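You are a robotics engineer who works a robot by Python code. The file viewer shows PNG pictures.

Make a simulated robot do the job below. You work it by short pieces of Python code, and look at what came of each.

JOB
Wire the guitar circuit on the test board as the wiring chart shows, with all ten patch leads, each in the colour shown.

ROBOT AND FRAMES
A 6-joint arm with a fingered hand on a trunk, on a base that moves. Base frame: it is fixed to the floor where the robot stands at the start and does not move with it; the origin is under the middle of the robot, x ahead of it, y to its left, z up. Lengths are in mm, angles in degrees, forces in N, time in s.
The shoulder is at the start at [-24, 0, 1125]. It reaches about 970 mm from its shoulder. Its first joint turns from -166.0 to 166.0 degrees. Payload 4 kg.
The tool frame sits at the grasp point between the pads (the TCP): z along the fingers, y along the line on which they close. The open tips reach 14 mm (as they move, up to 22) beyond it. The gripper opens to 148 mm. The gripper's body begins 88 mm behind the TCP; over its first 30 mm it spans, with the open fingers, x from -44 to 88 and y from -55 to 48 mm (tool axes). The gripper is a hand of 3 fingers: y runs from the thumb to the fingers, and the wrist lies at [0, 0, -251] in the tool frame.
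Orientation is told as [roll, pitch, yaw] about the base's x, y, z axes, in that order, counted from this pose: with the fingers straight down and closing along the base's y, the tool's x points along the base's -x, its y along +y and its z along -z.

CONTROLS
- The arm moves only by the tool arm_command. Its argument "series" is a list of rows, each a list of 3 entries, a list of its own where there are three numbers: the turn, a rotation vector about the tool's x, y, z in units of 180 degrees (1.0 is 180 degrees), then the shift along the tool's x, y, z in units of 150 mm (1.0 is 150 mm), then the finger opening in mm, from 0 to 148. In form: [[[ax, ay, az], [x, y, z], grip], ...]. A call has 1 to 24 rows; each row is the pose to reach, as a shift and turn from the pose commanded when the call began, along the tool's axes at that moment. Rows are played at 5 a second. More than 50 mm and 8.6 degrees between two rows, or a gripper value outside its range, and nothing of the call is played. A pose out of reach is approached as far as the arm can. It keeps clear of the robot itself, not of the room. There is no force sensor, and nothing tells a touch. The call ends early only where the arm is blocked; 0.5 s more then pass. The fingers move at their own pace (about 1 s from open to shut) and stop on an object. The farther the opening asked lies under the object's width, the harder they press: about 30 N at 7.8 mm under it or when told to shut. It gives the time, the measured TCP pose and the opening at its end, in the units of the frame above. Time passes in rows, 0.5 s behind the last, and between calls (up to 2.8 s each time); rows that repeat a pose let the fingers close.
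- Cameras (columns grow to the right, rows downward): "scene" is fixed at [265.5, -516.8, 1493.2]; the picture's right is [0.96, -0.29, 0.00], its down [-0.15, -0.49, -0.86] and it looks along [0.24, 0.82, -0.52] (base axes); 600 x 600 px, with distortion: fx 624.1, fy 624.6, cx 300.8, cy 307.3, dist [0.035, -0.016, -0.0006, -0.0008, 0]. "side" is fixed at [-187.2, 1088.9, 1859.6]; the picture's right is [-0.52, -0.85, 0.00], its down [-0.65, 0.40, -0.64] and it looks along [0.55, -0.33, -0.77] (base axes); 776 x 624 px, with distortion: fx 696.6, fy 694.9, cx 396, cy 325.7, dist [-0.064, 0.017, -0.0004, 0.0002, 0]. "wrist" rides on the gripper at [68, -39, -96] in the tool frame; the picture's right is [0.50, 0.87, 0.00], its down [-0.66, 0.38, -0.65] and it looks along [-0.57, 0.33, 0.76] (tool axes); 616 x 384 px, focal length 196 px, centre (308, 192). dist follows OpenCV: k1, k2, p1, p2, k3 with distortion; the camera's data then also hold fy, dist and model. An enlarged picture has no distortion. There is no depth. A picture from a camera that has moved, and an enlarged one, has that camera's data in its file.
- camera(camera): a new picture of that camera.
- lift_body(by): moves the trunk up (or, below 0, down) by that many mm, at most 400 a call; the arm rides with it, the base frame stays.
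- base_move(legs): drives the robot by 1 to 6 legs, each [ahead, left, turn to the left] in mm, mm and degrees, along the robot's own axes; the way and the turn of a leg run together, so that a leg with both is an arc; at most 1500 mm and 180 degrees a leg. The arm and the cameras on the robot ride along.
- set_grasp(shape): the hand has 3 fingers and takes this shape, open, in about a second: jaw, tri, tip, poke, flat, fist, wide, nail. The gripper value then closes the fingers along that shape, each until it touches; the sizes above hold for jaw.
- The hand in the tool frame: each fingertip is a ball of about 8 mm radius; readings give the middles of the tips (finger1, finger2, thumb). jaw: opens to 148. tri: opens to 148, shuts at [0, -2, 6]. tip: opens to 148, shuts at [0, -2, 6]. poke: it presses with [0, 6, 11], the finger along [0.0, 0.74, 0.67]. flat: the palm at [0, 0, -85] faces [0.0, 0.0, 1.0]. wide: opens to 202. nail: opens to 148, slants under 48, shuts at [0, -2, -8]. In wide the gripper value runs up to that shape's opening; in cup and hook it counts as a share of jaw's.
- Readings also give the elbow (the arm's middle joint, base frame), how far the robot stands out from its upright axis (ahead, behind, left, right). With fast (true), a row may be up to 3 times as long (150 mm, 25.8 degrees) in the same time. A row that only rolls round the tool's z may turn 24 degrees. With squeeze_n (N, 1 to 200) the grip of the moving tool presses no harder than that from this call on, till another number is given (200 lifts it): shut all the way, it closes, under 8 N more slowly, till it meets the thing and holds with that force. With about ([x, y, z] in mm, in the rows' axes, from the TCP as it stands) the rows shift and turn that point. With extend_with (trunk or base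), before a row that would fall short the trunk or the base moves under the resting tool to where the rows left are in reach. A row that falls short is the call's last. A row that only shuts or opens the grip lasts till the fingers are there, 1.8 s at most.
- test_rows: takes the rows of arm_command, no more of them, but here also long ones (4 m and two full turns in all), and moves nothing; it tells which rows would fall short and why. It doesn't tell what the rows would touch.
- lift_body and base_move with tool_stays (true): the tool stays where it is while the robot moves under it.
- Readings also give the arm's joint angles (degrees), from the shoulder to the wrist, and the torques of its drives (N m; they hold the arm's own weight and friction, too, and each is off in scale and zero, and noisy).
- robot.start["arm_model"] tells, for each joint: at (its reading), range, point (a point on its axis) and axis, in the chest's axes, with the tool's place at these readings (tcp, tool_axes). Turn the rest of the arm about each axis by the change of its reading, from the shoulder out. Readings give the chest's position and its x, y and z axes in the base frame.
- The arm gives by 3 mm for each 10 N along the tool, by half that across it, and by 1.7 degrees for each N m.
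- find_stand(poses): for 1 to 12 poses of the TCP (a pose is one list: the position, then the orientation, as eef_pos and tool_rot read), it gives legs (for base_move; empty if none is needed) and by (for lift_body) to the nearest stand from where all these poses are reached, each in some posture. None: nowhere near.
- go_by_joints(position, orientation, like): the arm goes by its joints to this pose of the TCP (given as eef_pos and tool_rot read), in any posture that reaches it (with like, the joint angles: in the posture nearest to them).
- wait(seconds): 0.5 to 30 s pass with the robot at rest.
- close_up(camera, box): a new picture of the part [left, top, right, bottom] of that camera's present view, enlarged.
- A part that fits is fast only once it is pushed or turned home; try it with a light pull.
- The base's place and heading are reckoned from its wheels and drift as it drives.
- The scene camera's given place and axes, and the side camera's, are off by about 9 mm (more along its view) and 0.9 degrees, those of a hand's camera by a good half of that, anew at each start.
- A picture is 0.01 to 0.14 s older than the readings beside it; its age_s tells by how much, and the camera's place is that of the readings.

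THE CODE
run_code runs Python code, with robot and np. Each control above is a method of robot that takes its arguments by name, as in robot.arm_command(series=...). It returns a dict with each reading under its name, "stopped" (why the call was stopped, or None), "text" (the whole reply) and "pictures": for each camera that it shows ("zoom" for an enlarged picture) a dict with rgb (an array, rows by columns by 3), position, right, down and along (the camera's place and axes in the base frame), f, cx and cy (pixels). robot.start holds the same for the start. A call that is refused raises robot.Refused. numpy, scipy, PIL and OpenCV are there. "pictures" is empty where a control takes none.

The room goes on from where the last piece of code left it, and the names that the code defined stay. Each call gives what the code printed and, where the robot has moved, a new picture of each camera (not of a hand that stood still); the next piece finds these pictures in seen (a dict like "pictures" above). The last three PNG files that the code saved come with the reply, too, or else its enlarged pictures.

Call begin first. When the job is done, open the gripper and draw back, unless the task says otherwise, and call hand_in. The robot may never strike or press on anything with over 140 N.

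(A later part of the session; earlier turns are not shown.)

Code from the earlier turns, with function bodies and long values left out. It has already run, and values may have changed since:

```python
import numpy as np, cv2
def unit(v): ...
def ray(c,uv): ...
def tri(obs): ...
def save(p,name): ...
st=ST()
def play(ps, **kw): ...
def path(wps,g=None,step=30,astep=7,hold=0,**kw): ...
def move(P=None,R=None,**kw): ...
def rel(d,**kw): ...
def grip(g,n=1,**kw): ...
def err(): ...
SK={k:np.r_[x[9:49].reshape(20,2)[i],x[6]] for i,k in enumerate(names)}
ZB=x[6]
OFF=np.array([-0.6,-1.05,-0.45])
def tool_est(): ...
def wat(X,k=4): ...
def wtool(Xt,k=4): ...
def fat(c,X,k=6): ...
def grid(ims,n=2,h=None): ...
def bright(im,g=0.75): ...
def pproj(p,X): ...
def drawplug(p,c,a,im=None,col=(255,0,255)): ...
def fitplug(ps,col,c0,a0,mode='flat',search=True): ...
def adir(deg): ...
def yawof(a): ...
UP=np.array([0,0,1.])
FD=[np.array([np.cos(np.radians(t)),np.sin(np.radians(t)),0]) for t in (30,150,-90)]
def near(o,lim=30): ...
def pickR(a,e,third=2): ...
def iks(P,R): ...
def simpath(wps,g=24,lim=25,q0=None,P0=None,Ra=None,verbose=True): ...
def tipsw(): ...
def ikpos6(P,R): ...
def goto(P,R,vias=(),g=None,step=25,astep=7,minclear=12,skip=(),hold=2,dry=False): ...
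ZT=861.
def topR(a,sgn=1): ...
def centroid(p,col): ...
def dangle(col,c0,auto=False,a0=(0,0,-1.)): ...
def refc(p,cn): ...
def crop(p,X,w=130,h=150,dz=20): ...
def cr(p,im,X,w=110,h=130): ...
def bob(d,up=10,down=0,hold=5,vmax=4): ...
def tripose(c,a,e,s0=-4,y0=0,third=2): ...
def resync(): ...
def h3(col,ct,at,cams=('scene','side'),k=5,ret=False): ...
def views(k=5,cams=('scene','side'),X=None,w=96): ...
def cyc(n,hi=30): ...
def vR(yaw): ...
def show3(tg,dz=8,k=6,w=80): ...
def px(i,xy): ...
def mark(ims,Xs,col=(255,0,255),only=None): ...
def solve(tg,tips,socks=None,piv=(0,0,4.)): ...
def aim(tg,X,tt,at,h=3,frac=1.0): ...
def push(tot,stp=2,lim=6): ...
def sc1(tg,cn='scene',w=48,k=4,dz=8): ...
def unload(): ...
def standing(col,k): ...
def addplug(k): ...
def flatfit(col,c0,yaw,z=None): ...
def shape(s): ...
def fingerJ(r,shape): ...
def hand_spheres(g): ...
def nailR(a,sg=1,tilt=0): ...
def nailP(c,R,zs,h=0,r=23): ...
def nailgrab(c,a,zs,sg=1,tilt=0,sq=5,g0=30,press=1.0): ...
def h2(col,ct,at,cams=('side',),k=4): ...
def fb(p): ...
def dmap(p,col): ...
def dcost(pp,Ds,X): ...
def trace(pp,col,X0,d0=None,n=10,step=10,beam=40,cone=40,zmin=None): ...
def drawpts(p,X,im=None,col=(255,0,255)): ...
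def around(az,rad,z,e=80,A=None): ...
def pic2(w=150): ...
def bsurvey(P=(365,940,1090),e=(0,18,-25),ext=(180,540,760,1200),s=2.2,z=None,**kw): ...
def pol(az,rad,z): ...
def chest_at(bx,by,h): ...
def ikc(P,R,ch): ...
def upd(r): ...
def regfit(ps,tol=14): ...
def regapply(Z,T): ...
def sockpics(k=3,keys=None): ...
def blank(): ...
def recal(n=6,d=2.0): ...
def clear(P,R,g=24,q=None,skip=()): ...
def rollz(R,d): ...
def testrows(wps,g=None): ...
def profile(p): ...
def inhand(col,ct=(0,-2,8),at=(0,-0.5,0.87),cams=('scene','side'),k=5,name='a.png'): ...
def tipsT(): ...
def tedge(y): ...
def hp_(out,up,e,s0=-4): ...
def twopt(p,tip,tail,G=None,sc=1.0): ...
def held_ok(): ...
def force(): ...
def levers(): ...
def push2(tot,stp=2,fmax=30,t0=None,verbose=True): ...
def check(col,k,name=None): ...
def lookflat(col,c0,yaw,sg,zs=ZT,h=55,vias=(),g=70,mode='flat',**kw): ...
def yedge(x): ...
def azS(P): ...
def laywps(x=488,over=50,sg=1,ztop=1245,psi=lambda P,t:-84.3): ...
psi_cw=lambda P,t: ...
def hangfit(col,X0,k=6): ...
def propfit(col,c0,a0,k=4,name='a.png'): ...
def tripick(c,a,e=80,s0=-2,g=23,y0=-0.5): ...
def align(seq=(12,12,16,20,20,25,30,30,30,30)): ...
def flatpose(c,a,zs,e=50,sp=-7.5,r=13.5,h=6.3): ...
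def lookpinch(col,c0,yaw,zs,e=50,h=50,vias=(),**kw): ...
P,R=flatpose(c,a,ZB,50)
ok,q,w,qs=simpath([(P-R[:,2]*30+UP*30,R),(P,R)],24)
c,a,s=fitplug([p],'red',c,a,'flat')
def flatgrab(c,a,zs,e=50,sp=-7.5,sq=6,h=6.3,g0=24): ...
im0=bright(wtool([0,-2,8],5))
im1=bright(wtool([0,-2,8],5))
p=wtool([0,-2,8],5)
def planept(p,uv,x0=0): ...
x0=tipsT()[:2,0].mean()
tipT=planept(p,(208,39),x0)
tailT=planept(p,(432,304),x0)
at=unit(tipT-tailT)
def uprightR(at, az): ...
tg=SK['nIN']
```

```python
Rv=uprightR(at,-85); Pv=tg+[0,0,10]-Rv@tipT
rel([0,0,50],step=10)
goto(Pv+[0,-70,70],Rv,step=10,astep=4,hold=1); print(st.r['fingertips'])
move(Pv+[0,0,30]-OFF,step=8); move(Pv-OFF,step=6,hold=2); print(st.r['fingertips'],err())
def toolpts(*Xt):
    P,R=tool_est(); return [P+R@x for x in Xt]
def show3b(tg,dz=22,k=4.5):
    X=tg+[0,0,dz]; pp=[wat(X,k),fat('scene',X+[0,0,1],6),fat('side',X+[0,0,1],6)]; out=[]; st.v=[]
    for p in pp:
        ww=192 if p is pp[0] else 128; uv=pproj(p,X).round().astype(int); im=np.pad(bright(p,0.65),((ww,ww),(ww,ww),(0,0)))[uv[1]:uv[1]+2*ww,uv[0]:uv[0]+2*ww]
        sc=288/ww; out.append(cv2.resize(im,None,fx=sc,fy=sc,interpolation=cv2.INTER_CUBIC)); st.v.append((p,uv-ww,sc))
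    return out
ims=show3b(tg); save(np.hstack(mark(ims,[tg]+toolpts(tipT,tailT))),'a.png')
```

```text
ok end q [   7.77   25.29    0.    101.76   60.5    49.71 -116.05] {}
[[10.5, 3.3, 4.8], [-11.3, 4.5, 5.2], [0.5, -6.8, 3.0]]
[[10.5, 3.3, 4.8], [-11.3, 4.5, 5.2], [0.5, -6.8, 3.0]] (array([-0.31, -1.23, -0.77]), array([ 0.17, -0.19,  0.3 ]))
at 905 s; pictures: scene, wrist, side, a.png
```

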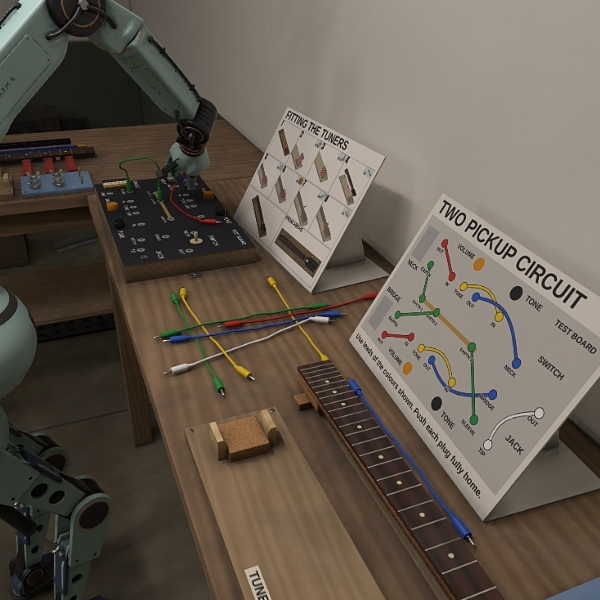

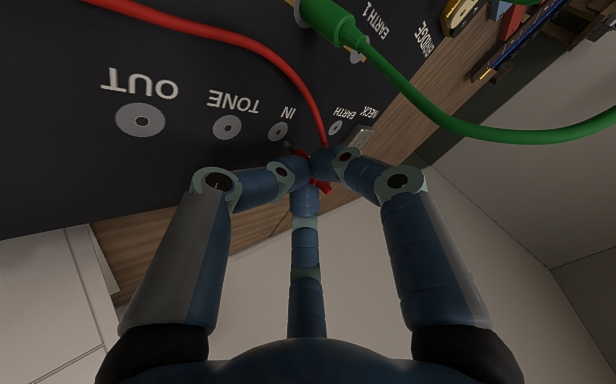

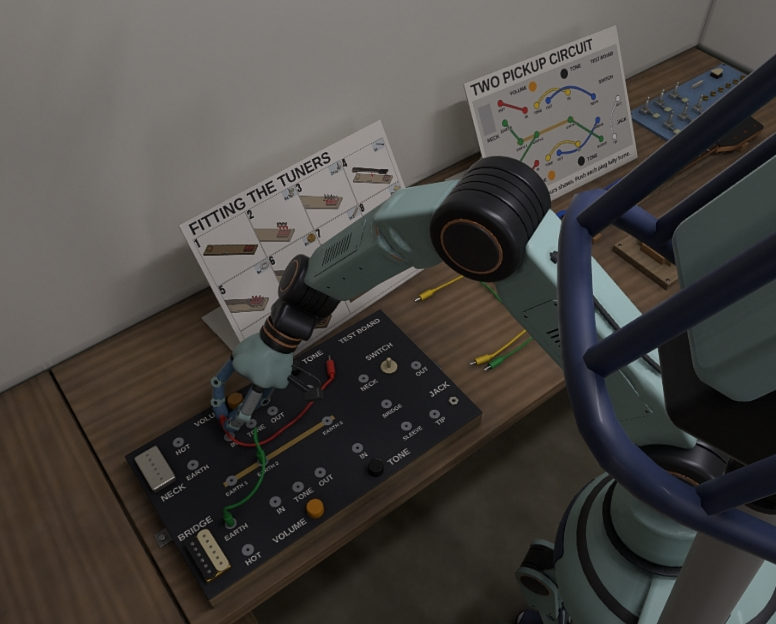

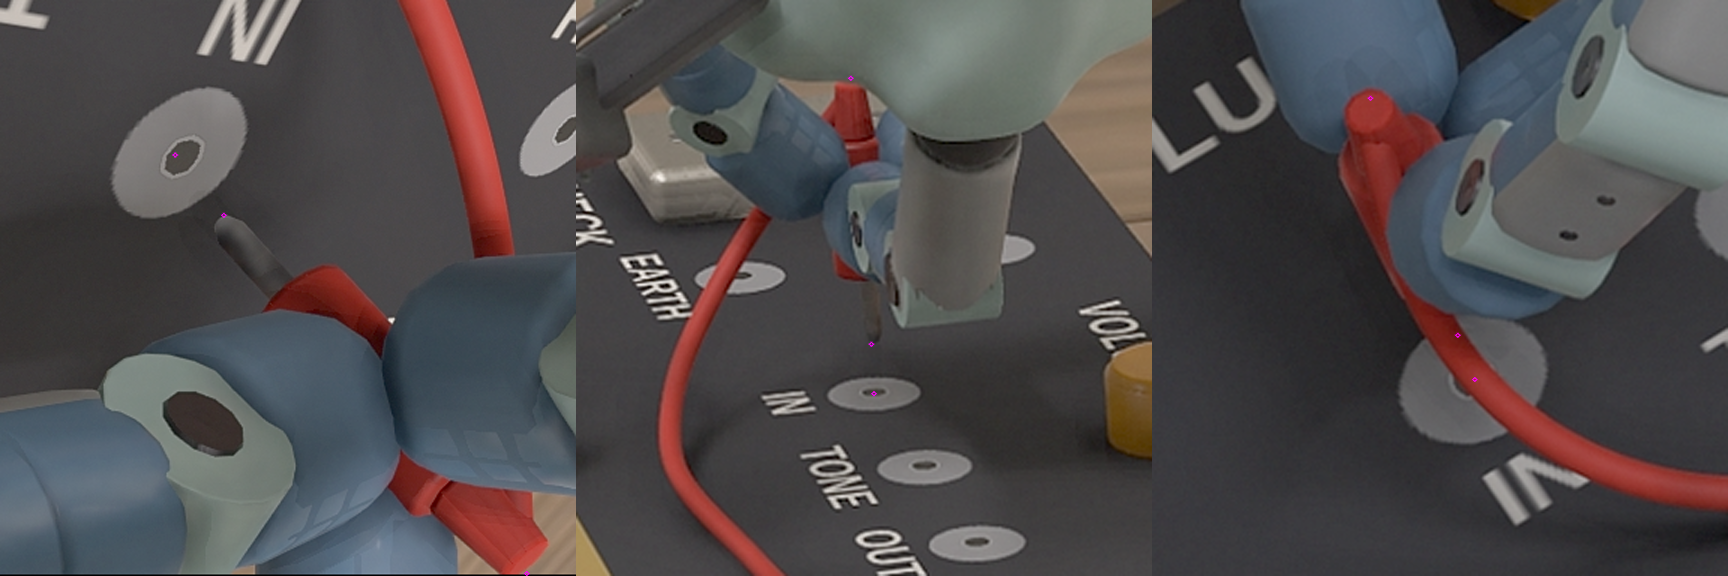

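```python
def tripts(tg,pts,socks):
    ob=[]
    for i,t in enumerate(pts):
        if t is None: continue
        p,uv=px(i,t); p=dict(p)
        if i>0: p['position']=p['position']-np.array([0,0,1.16])
        if socks and socks[i] is not None: uv=uv+pproj(p,tg)-px(i,socks[i])[1]
        ob.append((p,uv))
    return tri(ob)
def solve2(tg,tips,tails,socks):
    X,e=tripts(tg,tips,socks); Y,e2=tripts(tg,tails,socks); P,R=tool_est(); aw=unit(X-Y)
    print('tip-tg',X-tg,e,'tail-tg',Y-tg,e2,'len %.1f'%np.linalg.norm(X-Y),'axis',aw,'tool',R.T@(X-P),R.T@aw); return X,R.T@(X-P),R.T@aw
X,tt,at=solve2(tg,[(223,220),(874,341),None],[(532,557),(850,88),(1370,112)],[(182,157),(874,393),(1473,380)])
aim(tg,X,tt,at,2.5); ims=show3b(tg); save(np.hstack(mark(ims,[tg+[0,0,2.5]])),'a.png')
```

```text
tip-tg [ 0.37 -1.78 10.81] [0.25 0.25] tail-tg [-0.46  0.37 60.22] [0.44 0.4  0.1 ] len 49.5 axis [ 0.02 -0.04 -1.  ] tool [ -0.34 -19.44  33.48] [-0.01 -0.71  0.7 ]
at 906 s; pictures: scene, wrist, side, a.png
```

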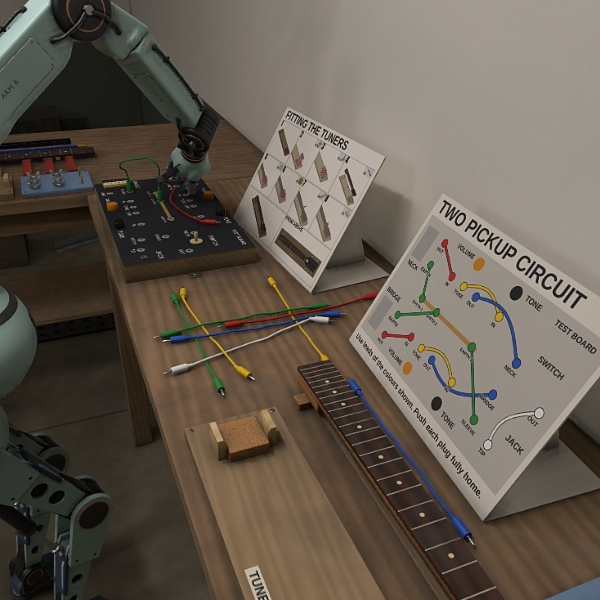

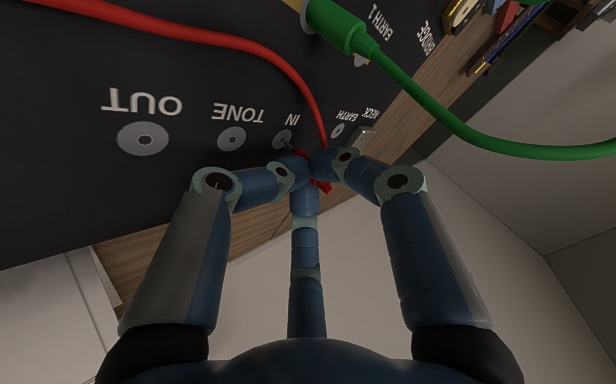

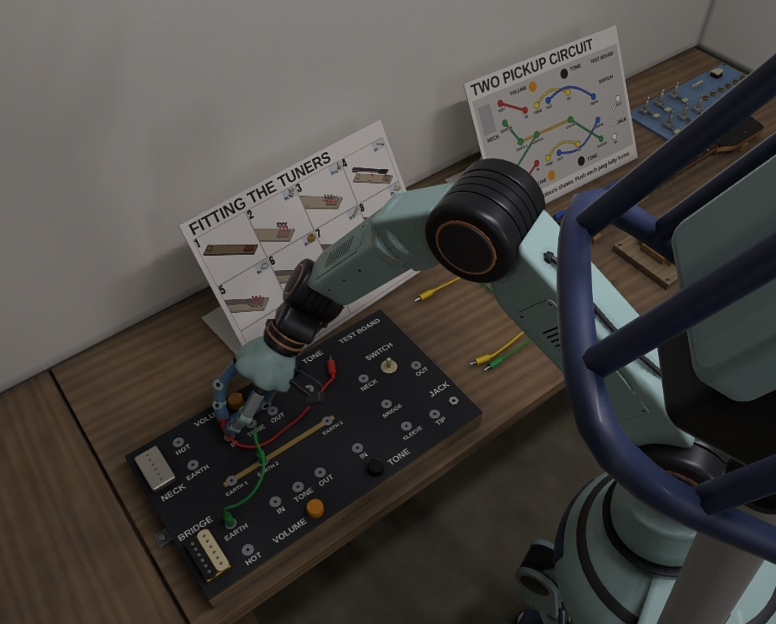

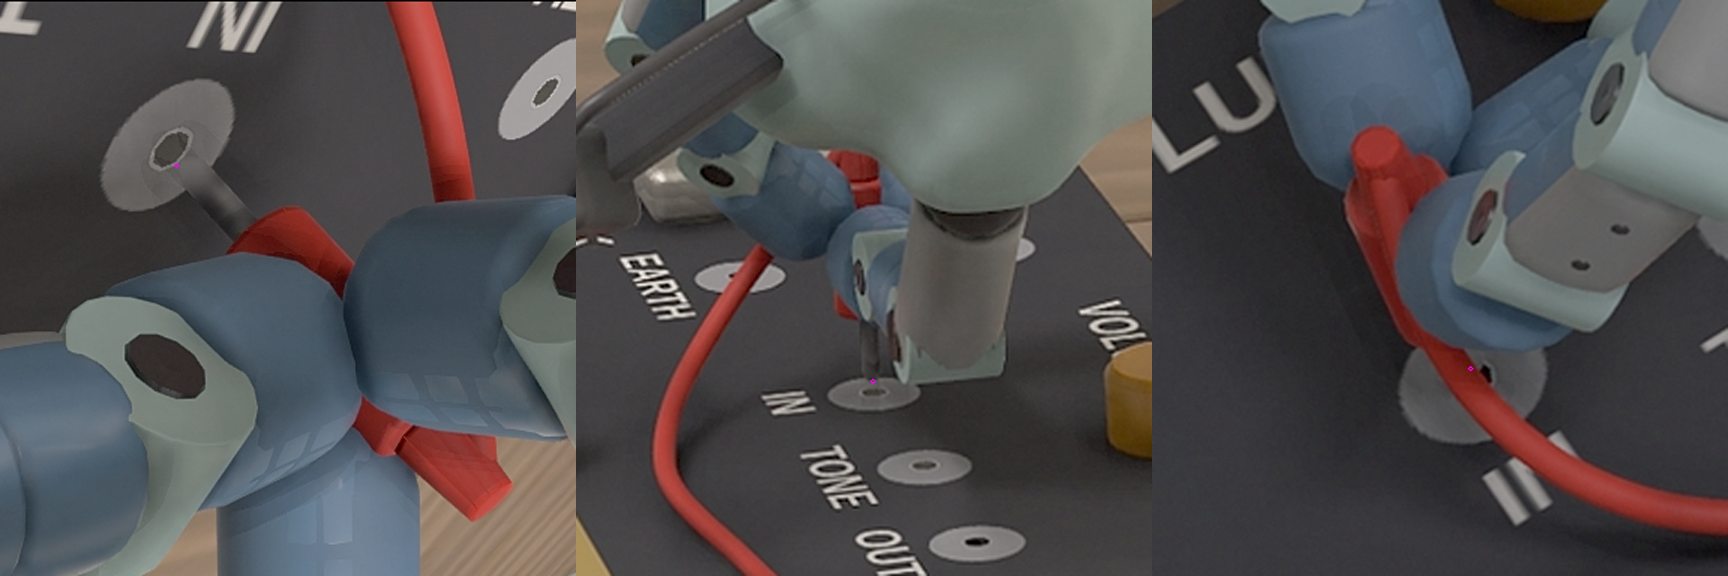

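```python
grip(0,2,squeeze_n=8); t0=force()
def sc2(tg,dz=12):
    return np.hstack([sc1(tg,dz=dz,w=48,k=3),cv2.resize(bright(wtool([0,-6,16],5),0.65),(462,288),interpolation=cv2.INTER_AREA)])
lg=push2(6,1.5,14,t0); i0=sc2(tg)
lg=push2(7.5,1.5,13,t0); i1=sc2(tg); save(np.hstack([i0,i1]),'a.png')
```

```text
-2 z 940.4 [-0.1  0.8  0.8] F [0. 1.] r [10.6 10.5  6.2] y [ 2.7  3.3 -6.2] z [4.9 3.9 3.3]
-3 z 937.4 [ 0.3  1.1 -0.7] F [1. 2.] r [10.   8.6  6.2] y [ 3.   2.9 -6.2] z [5.1 4.  3.3]
-4 z 935.6 [ 0.5  0.2 -1. ] F [3. 4.] r [10.   9.6  6.2] y [ 3.   3.5 -6.2] z [5.1 4.2 3.3]
-6 z 935.3 [0.1 1.6 0.2] F [3. 4.] r [9.5 9.9 4.6] y [ 3.2  3.7 -4.6] z [5.2 4.4 3.1]
-2 z 935.2 [-0.9 -0.   1.6] F [3. 3.] r [9.5 9.9 4.6] y [ 3.2  3.7 -4.6] z [5.2 4.4 3.1]
-3 z 932.4 [0.3 1.7 0.3] F [-0.  0.] r [9.4 9.2 6.5] y [ 4.2  4.  -6.5] z [7.3 6.9 6. ]
-4 z 929.8 [ 0.5 -0.1 -0.8] F [1. 0.] r [8.3 6.9 5.2] y [ 4.5  4.1 -5.2] z [6.9 6.1 6.1]
-6 z 927.2 [ 0.7  0.7 -1.9] F [ 0. -0.] r [8.3 6.9 5.2] y [ 4.5  4.1 -5.2] z [6.9 6.1 6.1]
-8 z 925.9 [-0.4 -0.1 -1.7] F [-0. -0.] r [8.3 6.9 5.2] y [ 4.5  4.1 -5.2] z [6.9 6.1 6.1]
at 914 s; pictures: scene, wrist, side, a.png
```

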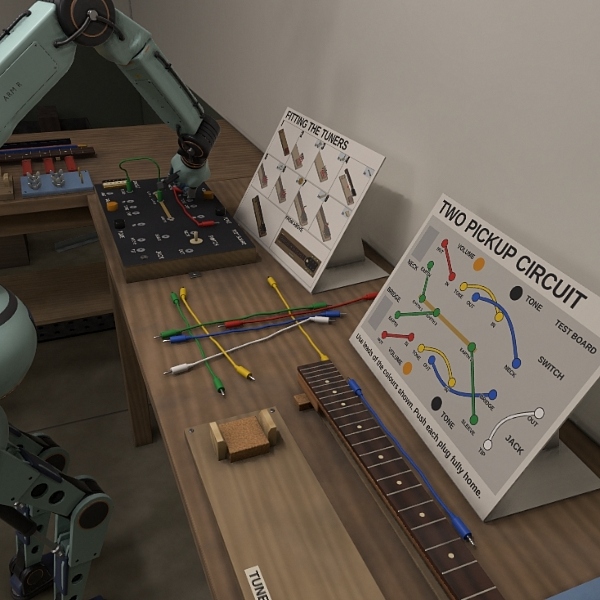

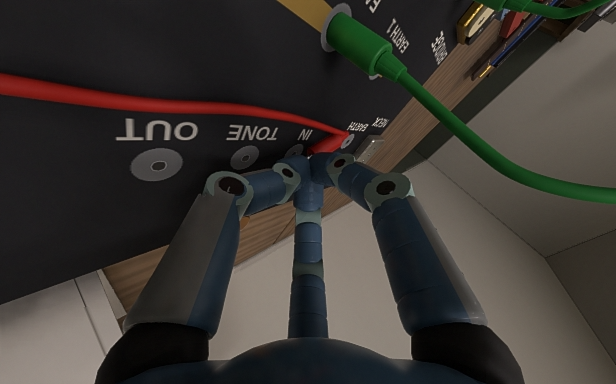

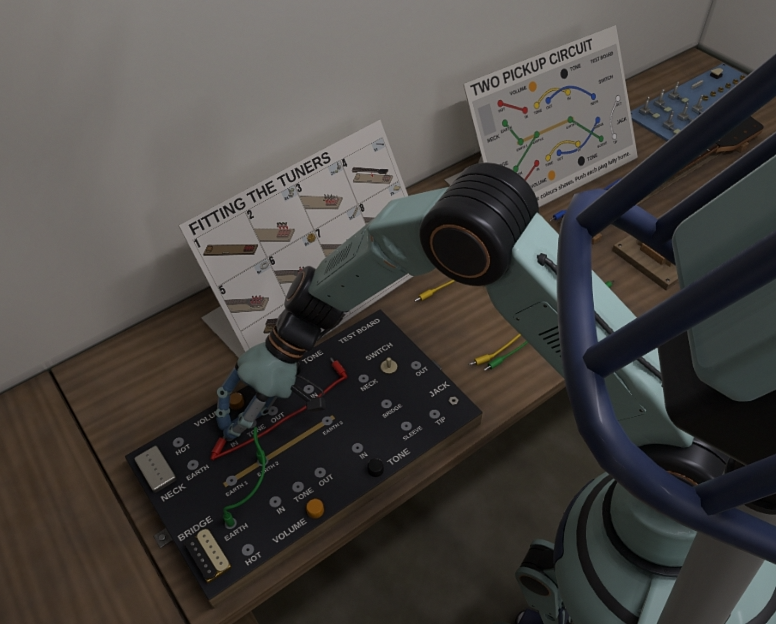

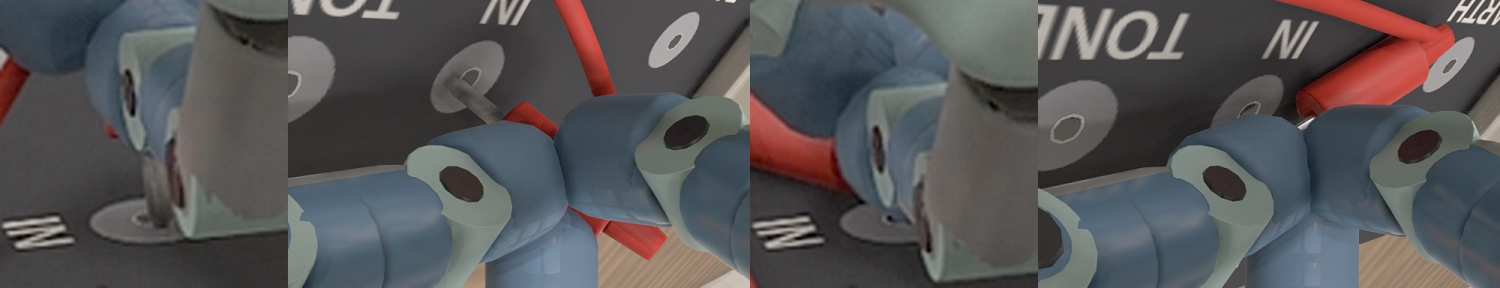

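```python
rel([10,-20,60],step=10); rel([0,-40,60],step=20)
T=bsurvey(P=(400,900,1090),e=(0,15,-25),ext=(230,560,660,1200),s=2.0); print(type(T))
save(T[1] if isinstance(T,tuple) else T,'a.png') if T is not None else None
```

```text
ok end q [ -1.42  22.88   0.    81.89  12.55  76.48 -37.94] {}
<class 'tuple'>
at 922 s; pictures: scene, wrist, side, a.png
```

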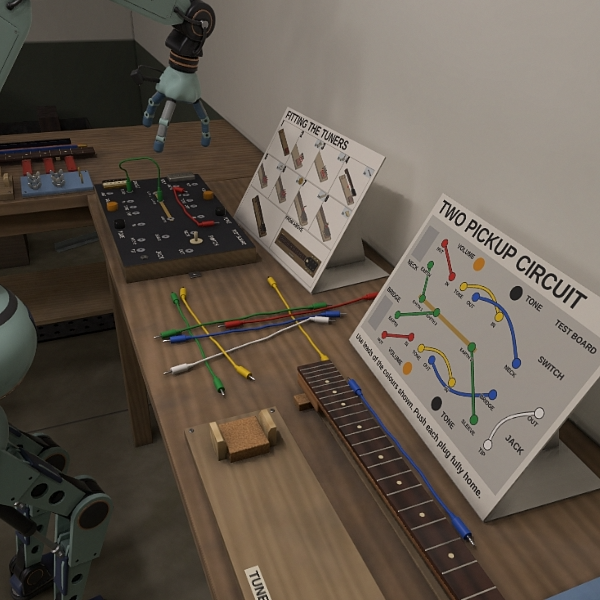

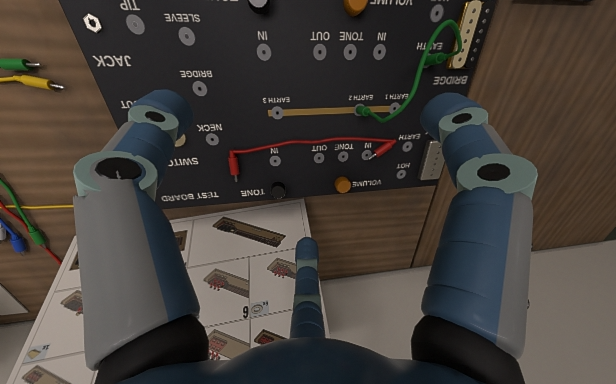

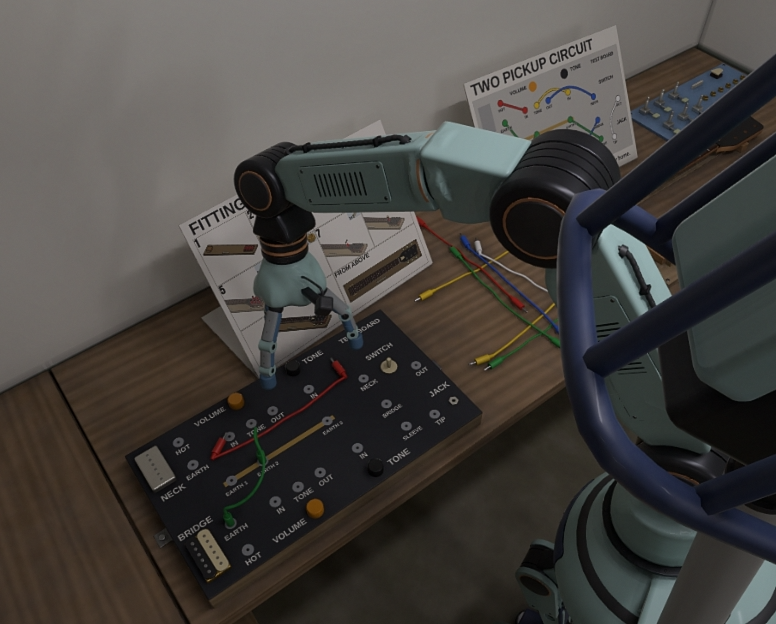

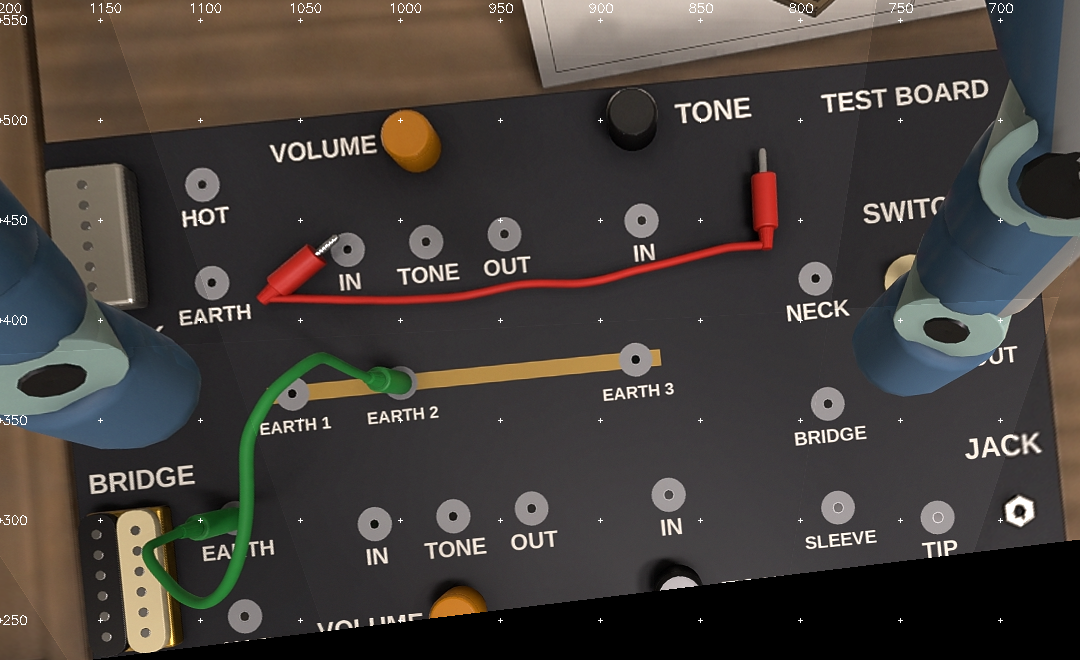

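```python
shape('nail')
c,a,s=lookflat('red',(461,818),0,-1,zs=ZB)
if s>330:
    nailgrab(c,a,ZB,sg=-1); rel([0,0,10],step=3)
    Rn=nailR(adir(-80),-1); cn=np.array([468,775,ZB+6.])
    Pn=nailP(cn,Rn,ZB,0,16); print(near(clear(Pn+OFF,Rn,30),25))
    path([(nailP(np.array([466,795,0.]),nailR(adir(-50),-1),ZB,12,16),nailR(adir(-50),-1)),(Pn+UP*8,Rn),(Pn,Rn)],step=6,astep=6,hold=1)
    grip(22,2); grip(34,2); rel([0,0,50],step=10,g=60,hold=2)
    p=wat(cn+[0,15,0],3); c,a,s=fitplug([p],'red',cn,adir(-80),'flat'); print(c,yawof(a),s); save(drawplug(p,c,a),'b.png')
```

```text
ok end q [  3.36  28.41   0.    95.14   0.59  48.87 -64.2 ] {}
plug [458.35 819.02 907.11] yaw 2.4 score 427 {'board': (3.3, 'f0'), 'knobs': (11.6, 'f1')} q [  3.5  28.5   0.   95.4   0.9  48.5 -64.9]
down [-1.13 -0.05  0.14] [8.52 7.68 7.46]
shut 18.2 [[15.7, 9.2, -10.9], [-10.2, 7.6, -8.9], [-0.2, -15.8, -8.2]] [-0.23 -0.85 -0.46]
{'board': (3.2, 'f2'), 'switch': (10.3, 'f2')}
[471.48 786.78 907.11] -39.713049779507585 446.51544841488175
at 939 s; pictures: scene, wrist, side, a.png, b.png
```

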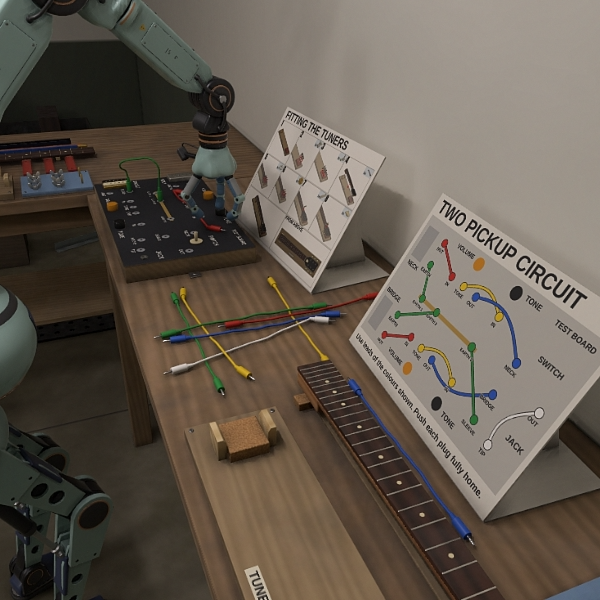

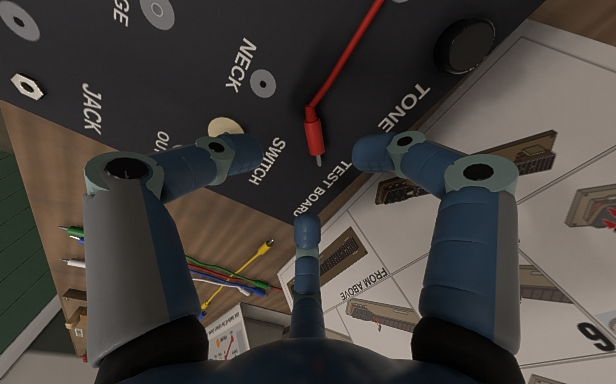

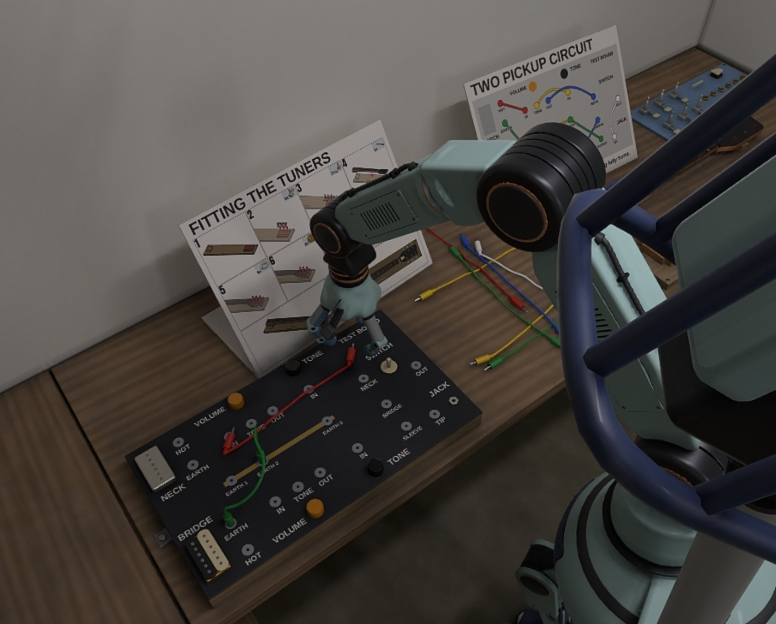

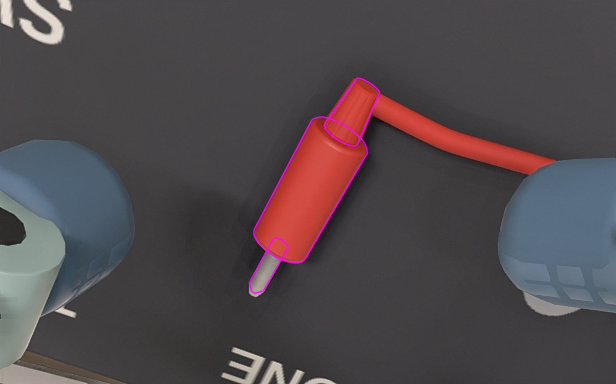

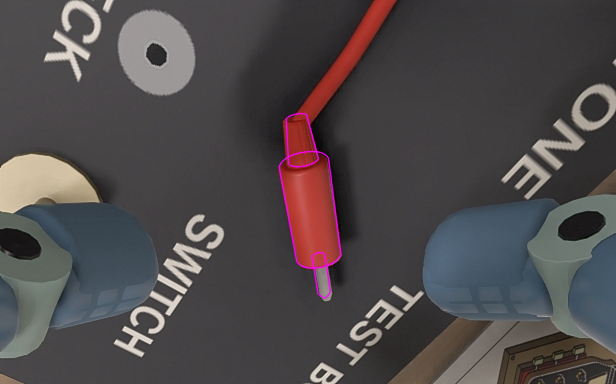

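```python
rel([-20,0,60],step=20); shape('tri')
def neckgrab(c,a,zs,e=32,sp=-19,sq=8,h=7.2,g0=22,g1=4):
    r0=8+g0/2; P0,R=flatpose(c,a,zs,e,sp,r0,h)
    move(P0+UP*22-R[:,2]*8-OFF,R,g=g0,step=12,astep=4,hold=2); move(P0+UP*4-OFF,step=6); move(P0-OFF,step=2,hold=1)
    print('down',err()[0]-OFF,'tips z',tipsw()[:,2]-zs); im=bright(wtool([0,-2,14],4))
    rows=[]
    for g in (18,14,10,g1):
        Pg,_=flatpose(c,a,zs,e,sp,max(8+g/2,11),h); rows+=[(Pg-OFF,R,g)]*2
    play(rows+rows[-1:]*2,squeeze_n=sq)
    print('shut',st.r['fingertips'],err()[0]-OFF,'tips z',tipsw()[:,2]-zs); return im
P,R=flatpose(c,a,ZB,32,-19,19,7.2); print(near(clear(P,R,22,ikpos6(P,R)),40),[q.round() for q in iks(P,R)])
goto(P-R[:,2]*25+UP*40-OFF,R,g=50,vias=[[430,800,1030]])
p=wat(c,4); c,a,s=fitplug([p],'red',c,a,'flat'); print(c,yawof(a),s,err())
im0=neckgrab(c,a,ZB); im1=bright(wtool([0,-2,14],4))
rel([0,0,20],step=4,hold=2); print(st.r['fingertips']); save(np.hstack([im0,im1,bright(wtool([0,-2,14],4))]),'a.png')
```

```text
{'board': (1.1, 'f1'), 'switch': (28.5, 'f0'), 'knobs': (32.5, 'f1')} [array([-18.,  39.,   0., 111., -80.,  62., -26.]), array([-18.,  39.,   0., 111., 100., -62., 154.])]
  ok end q [-21.18  32.45   0.   111.47 -74.61  64.8  -32.38] {}
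[468.81 789.16 907.11] -39.84683437334757 247.98820425815714 (array([-0.84,  0.27, -2.48]), array([ 0.22, -0.05, -0.08]))
down [-0.32  0.23 -0.28] tips z [ 7.69  7.55 30.84]
shut [[7.1, 2.8, 4.8], [-7.2, 2.6, 4.0], [0.4, -7.3, 4.0]] [-0.09  0.67 -1.69] tips z [ 8.14  8.78 17.14]
[[6.7, 3.5, 4.1], [-7.2, 2.6, 4.0], [0.4, -7.3, 4.0]]
at 955 s; pictures: scene, wrist, side, a.png
```

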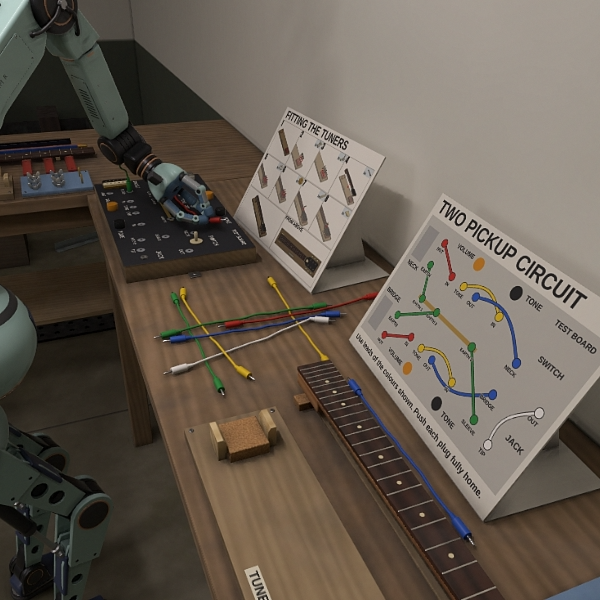

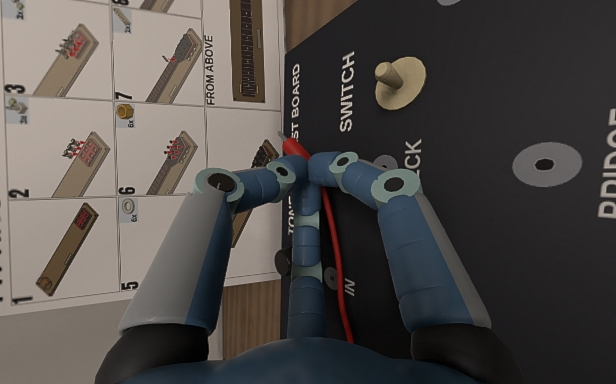

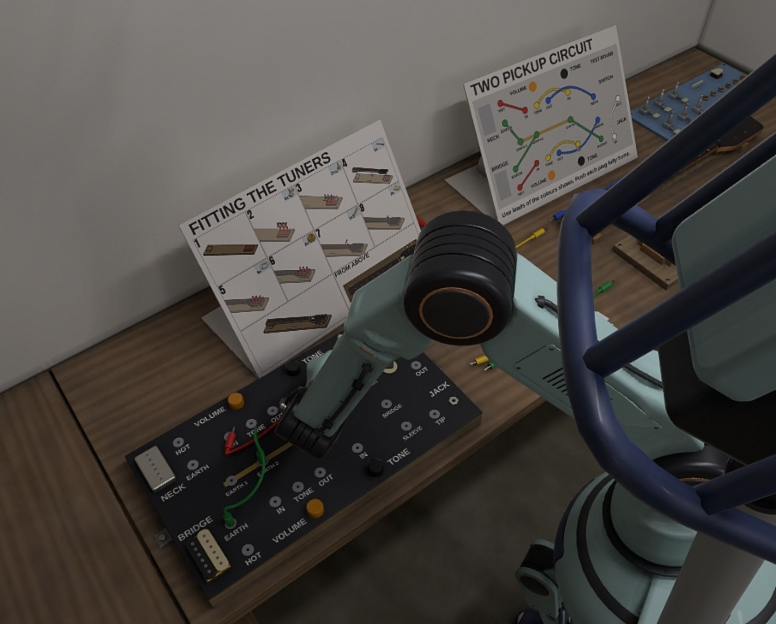

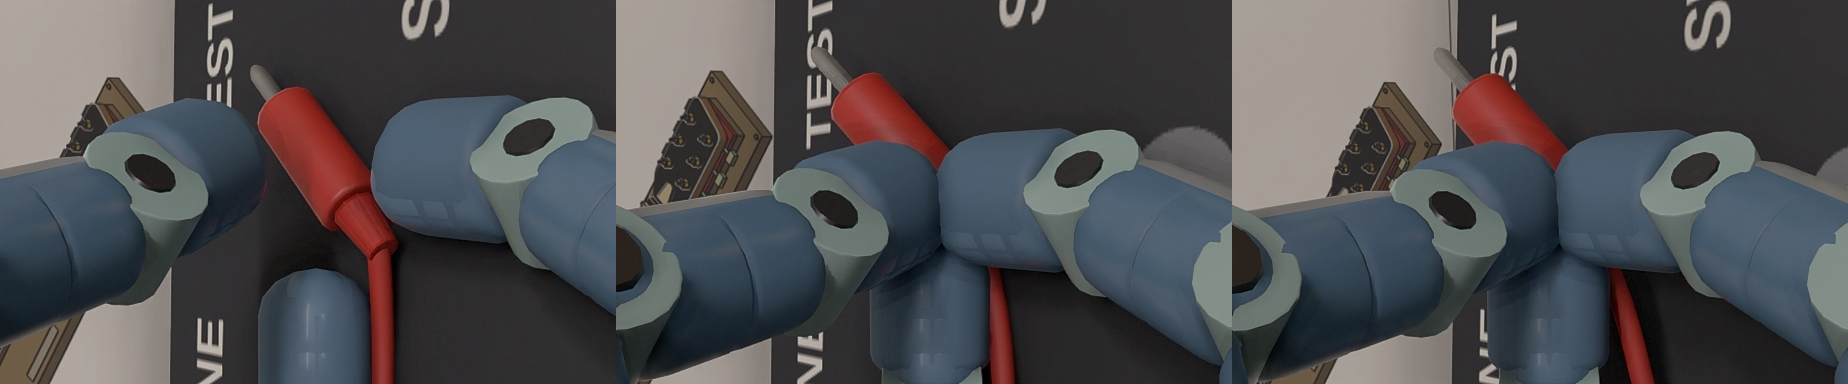

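```python
p=wtool([0,-2,14],4)
c_,a_,s=fitplug([p,fb(fat('scene',toolpts(np.array([0,-10,24.]))[0],6))],'red',toolpts(np.array([0,-10,24.]))[0],st.R@unit([0,-0.6,0.8]),'free')
P,R=tool_est(); ct,at=R.T@(c_-P),R.T@a_; print(ct,at,s,'tip',ct+at*26.5,planept(p,(207,53),0),'pair s',(tipsT()[:2].mean(0)-ct)@at,'off',np.linalg.norm(np.cross(tipsT()[:2].mean(0)-ct,at)))
tipT=ct+at*26.5; tailT=ct-at*23
save(grid([drawplug(p,c_,a_),drawplug(fb(fat('scene',c_,6)),c_,a_)],2,500),'b.png')
tg=SK['nHOT']
for az in (-75,-90,-105,-120):
    Rv=uprightR(at,az); Pv=tg+[0,0,10]-Rv@tipT; q=ikpos6(Pv,Rv); print(az,None if q is None else q.round(),near(clear(Pv-UP*23,Rv,4,q),30))
```

```text
[ 0.15 -6.53 23.45] [ 0.02 -0.71  0.71] 223.77007775889984 tip [  0.7  -25.25  42.19] [  0.   -24.34  43.07] pair s -20.498337615589822 off 6.926599124075119
-75 [  -2.   46.    0.   73.   57.   52. -109.] {'board': (17.7, 'f2'), 'knobs': (21.1, 'f2')}
-90 [  -5.   40.    0.   86.   68.   37. -109.] {'board': (17.7, 'f2'), 'knobs': (24.0, 'f2'), 'plugs': (24.5, 'cam')}
-105 [  -8.   36.    0.   94.   84.   23. -112.] {'board': (17.6, 'f2'), 'plugs': (19.5, 'cam'), 'pickups': (28.8, 'tip0')}
-120 [ -13.   34.    0.   99.  116.   10. -130.] {'board': (17.6, 'f2'), 'pickups': (26.7, 'tip0')}
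at 955 s; pictures: b.png
```

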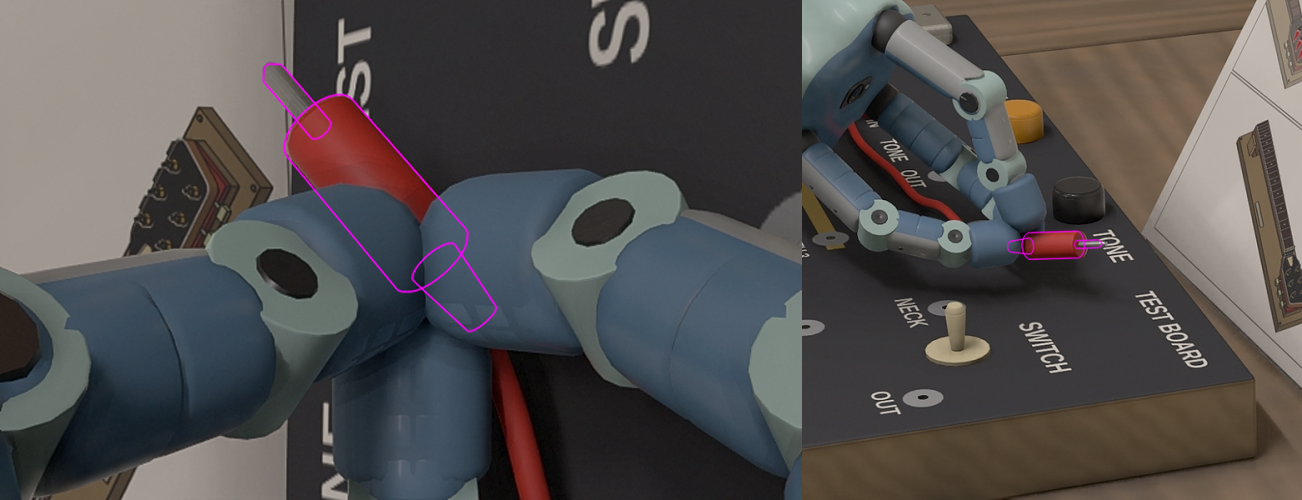

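```python
rel([0,0,-17],step=4,hold=1); grip(26,3); move(st.Pc-st.Rc[:,2]*20+UP*60,step=15)
def topP(c,R,zs,h=0,ym=-5.0): return np.r_[(c-R@np.array([0,ym,6.]))[:2],zs+7.8+6+h]-OFF
def looktop(col,c0,yaw,sg,zs=ZT,h=50,vias=(),g=70,**kw):
    c0=np.r_[c0[:2],zs+6.]; R=nailR(adir(yaw),sg); goto(topP(c0,R,zs,h),R,vias=vias,g=g,**kw)
    p=wat(c0,3); c,a,s=fitplug([p],col,c0,adir(yaw),'flat'); p=wat(c,4); c,a,s=fitplug([p],col,c,a,'flat')
    R=nailR(a,sg); print('plug',c,'yaw %.1f'%yawof(a),'score %.0f'%s,near(clear(topP(c,R,zs,0)+OFF,R,30),25),'q',st.q,err()[0]-OFF)
    save(drawplug(p,c,a),'a.png'); return c,a,s
rel([0,0,40],step=20)
c,a,s=looktop('red',(474,785),-40,-1,zs=ZB)
```

```text
ok end q [  7.55  27.76   0.    94.63   1.3   50.08 -28.79] {}
plug [470.9  785.93 907.11] yaw -40.7 score 434 {'board': (9.6, 'f0'), 'switch': (20.1, 'f2')} q [  7.6  27.7   0.   95.1   1.2  49.5 -29. ] [ 0.25  0.25 -0.91]
at 964 s; pictures: scene, wrist, side, a.png
```

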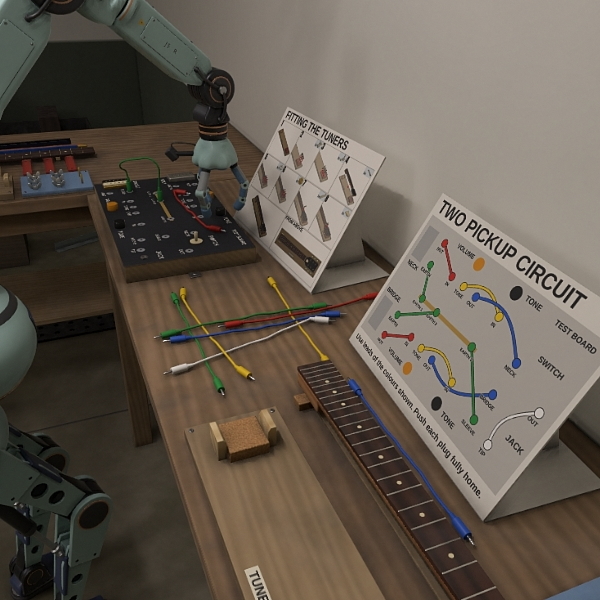

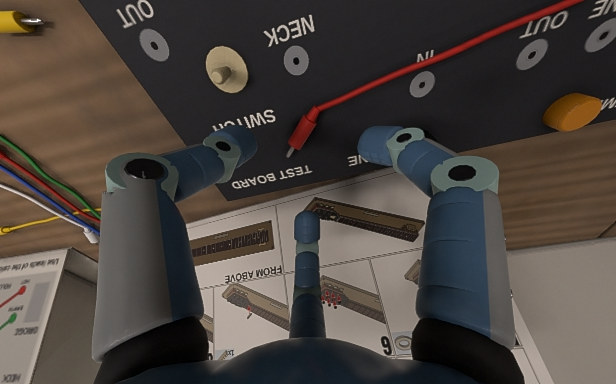

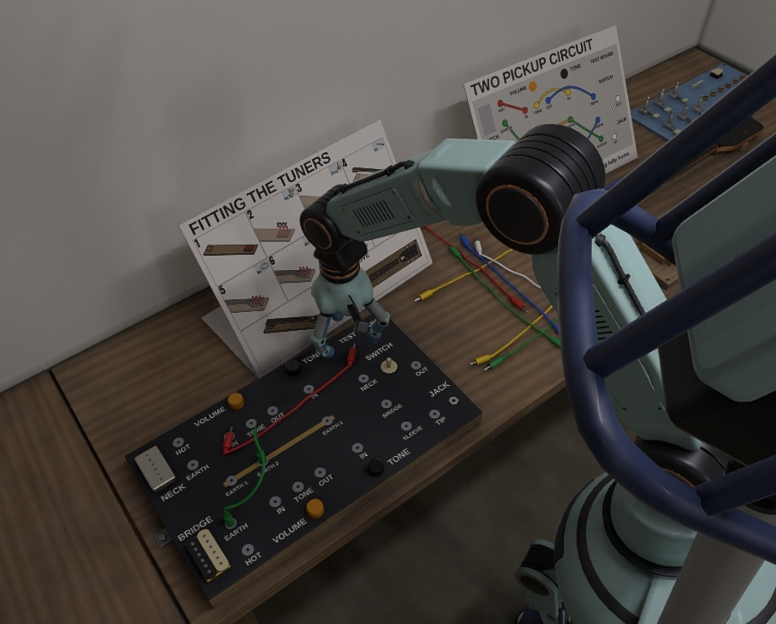

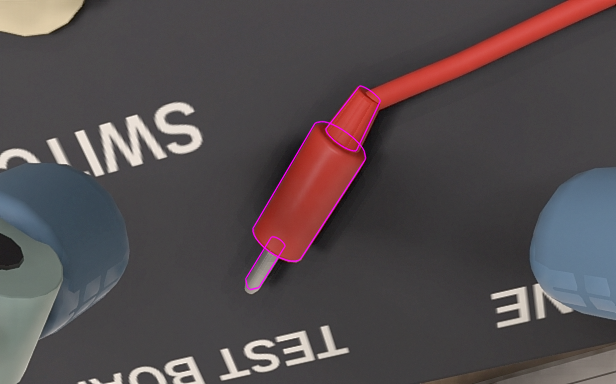

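```python
def topgrab(c,a,zs,sg=-1,sq=5,g0=30,press=1.5,ds=0):
    R=nailR(a,sg); c=c+a*ds
    move(topP(c,R,zs,25),R,g=g0,hold=3); move(topP(c,R,zs,4),step=8); move(topP(c,R,zs,-press),step=2,hold=1)
    print('down',err()[0]-OFF,tipsw()[:,2]-zs)
    grip(0,7,squeeze_n=sq); print('shut',st.r['finger_gap'],st.r['fingertips'],err()[0]-OFF,tipsw()[:,2]-zs)
topgrab(c,a,ZB); im0=bright(wtool([0,-5,8],4))
rel([0,0,22],step=4,hold=2); print(st.r['fingertips'])
def heldfit(col,ct,at,cams=('scene','side'),k=4):
    P,R=tool_est(); X=P+R@np.array(ct,float); pp=[wat(X,k)]+[fb(fat(cn,X,6)) for cn in cams]
    c,a,s=fitplug(pp,col,X,R@unit(at),'free'); ct,at=R.T@(c-P),R.T@a
    print('in hand c',ct,'a',at,'gamma %.0f'%np.degrees(np.arccos(at[2])),'score %.0f'%s)
    ims=[drawplug(pp[0],c,a)]
    for p in pp[1:]:
        uv=pproj(p,c).round().astype(int); ims.append(cv2.resize(np.pad(drawplug(p,c,a),((96,96),(96,96),(0,0)))[uv[1]:uv[1]+192,uv[0]:uv[0]+192],(384,384),interpolation=cv2.INTER_CUBIC))
    return ct,at,ims
ct,at,ims=heldfit('red',(0,-4,8),(-1,0,0)); save(np.hstack([im0]+ims),'a.png')
```

```text
down [-1.29  0.67  1.19] [7.18 7.54 7.55]
shut 16.4 [[10.2, 7.8, 3.9], [-11.1, 8.4, 3.8], [-0.8, -15.1, 5.5]] [-0.29 -0.63  1.29] [9.72 9.67 8.16]
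[[8.8, 7.3, 4.0], [-11.1, 8.4, 3.8], [-0.8, -15.1, 5.5]]
in hand c [-0.05 -2.95  9.83] a [-0.99 -0.06 -0.14] gamma 98 score 203
at 971 s; pictures: scene, wrist, side, a.png
```

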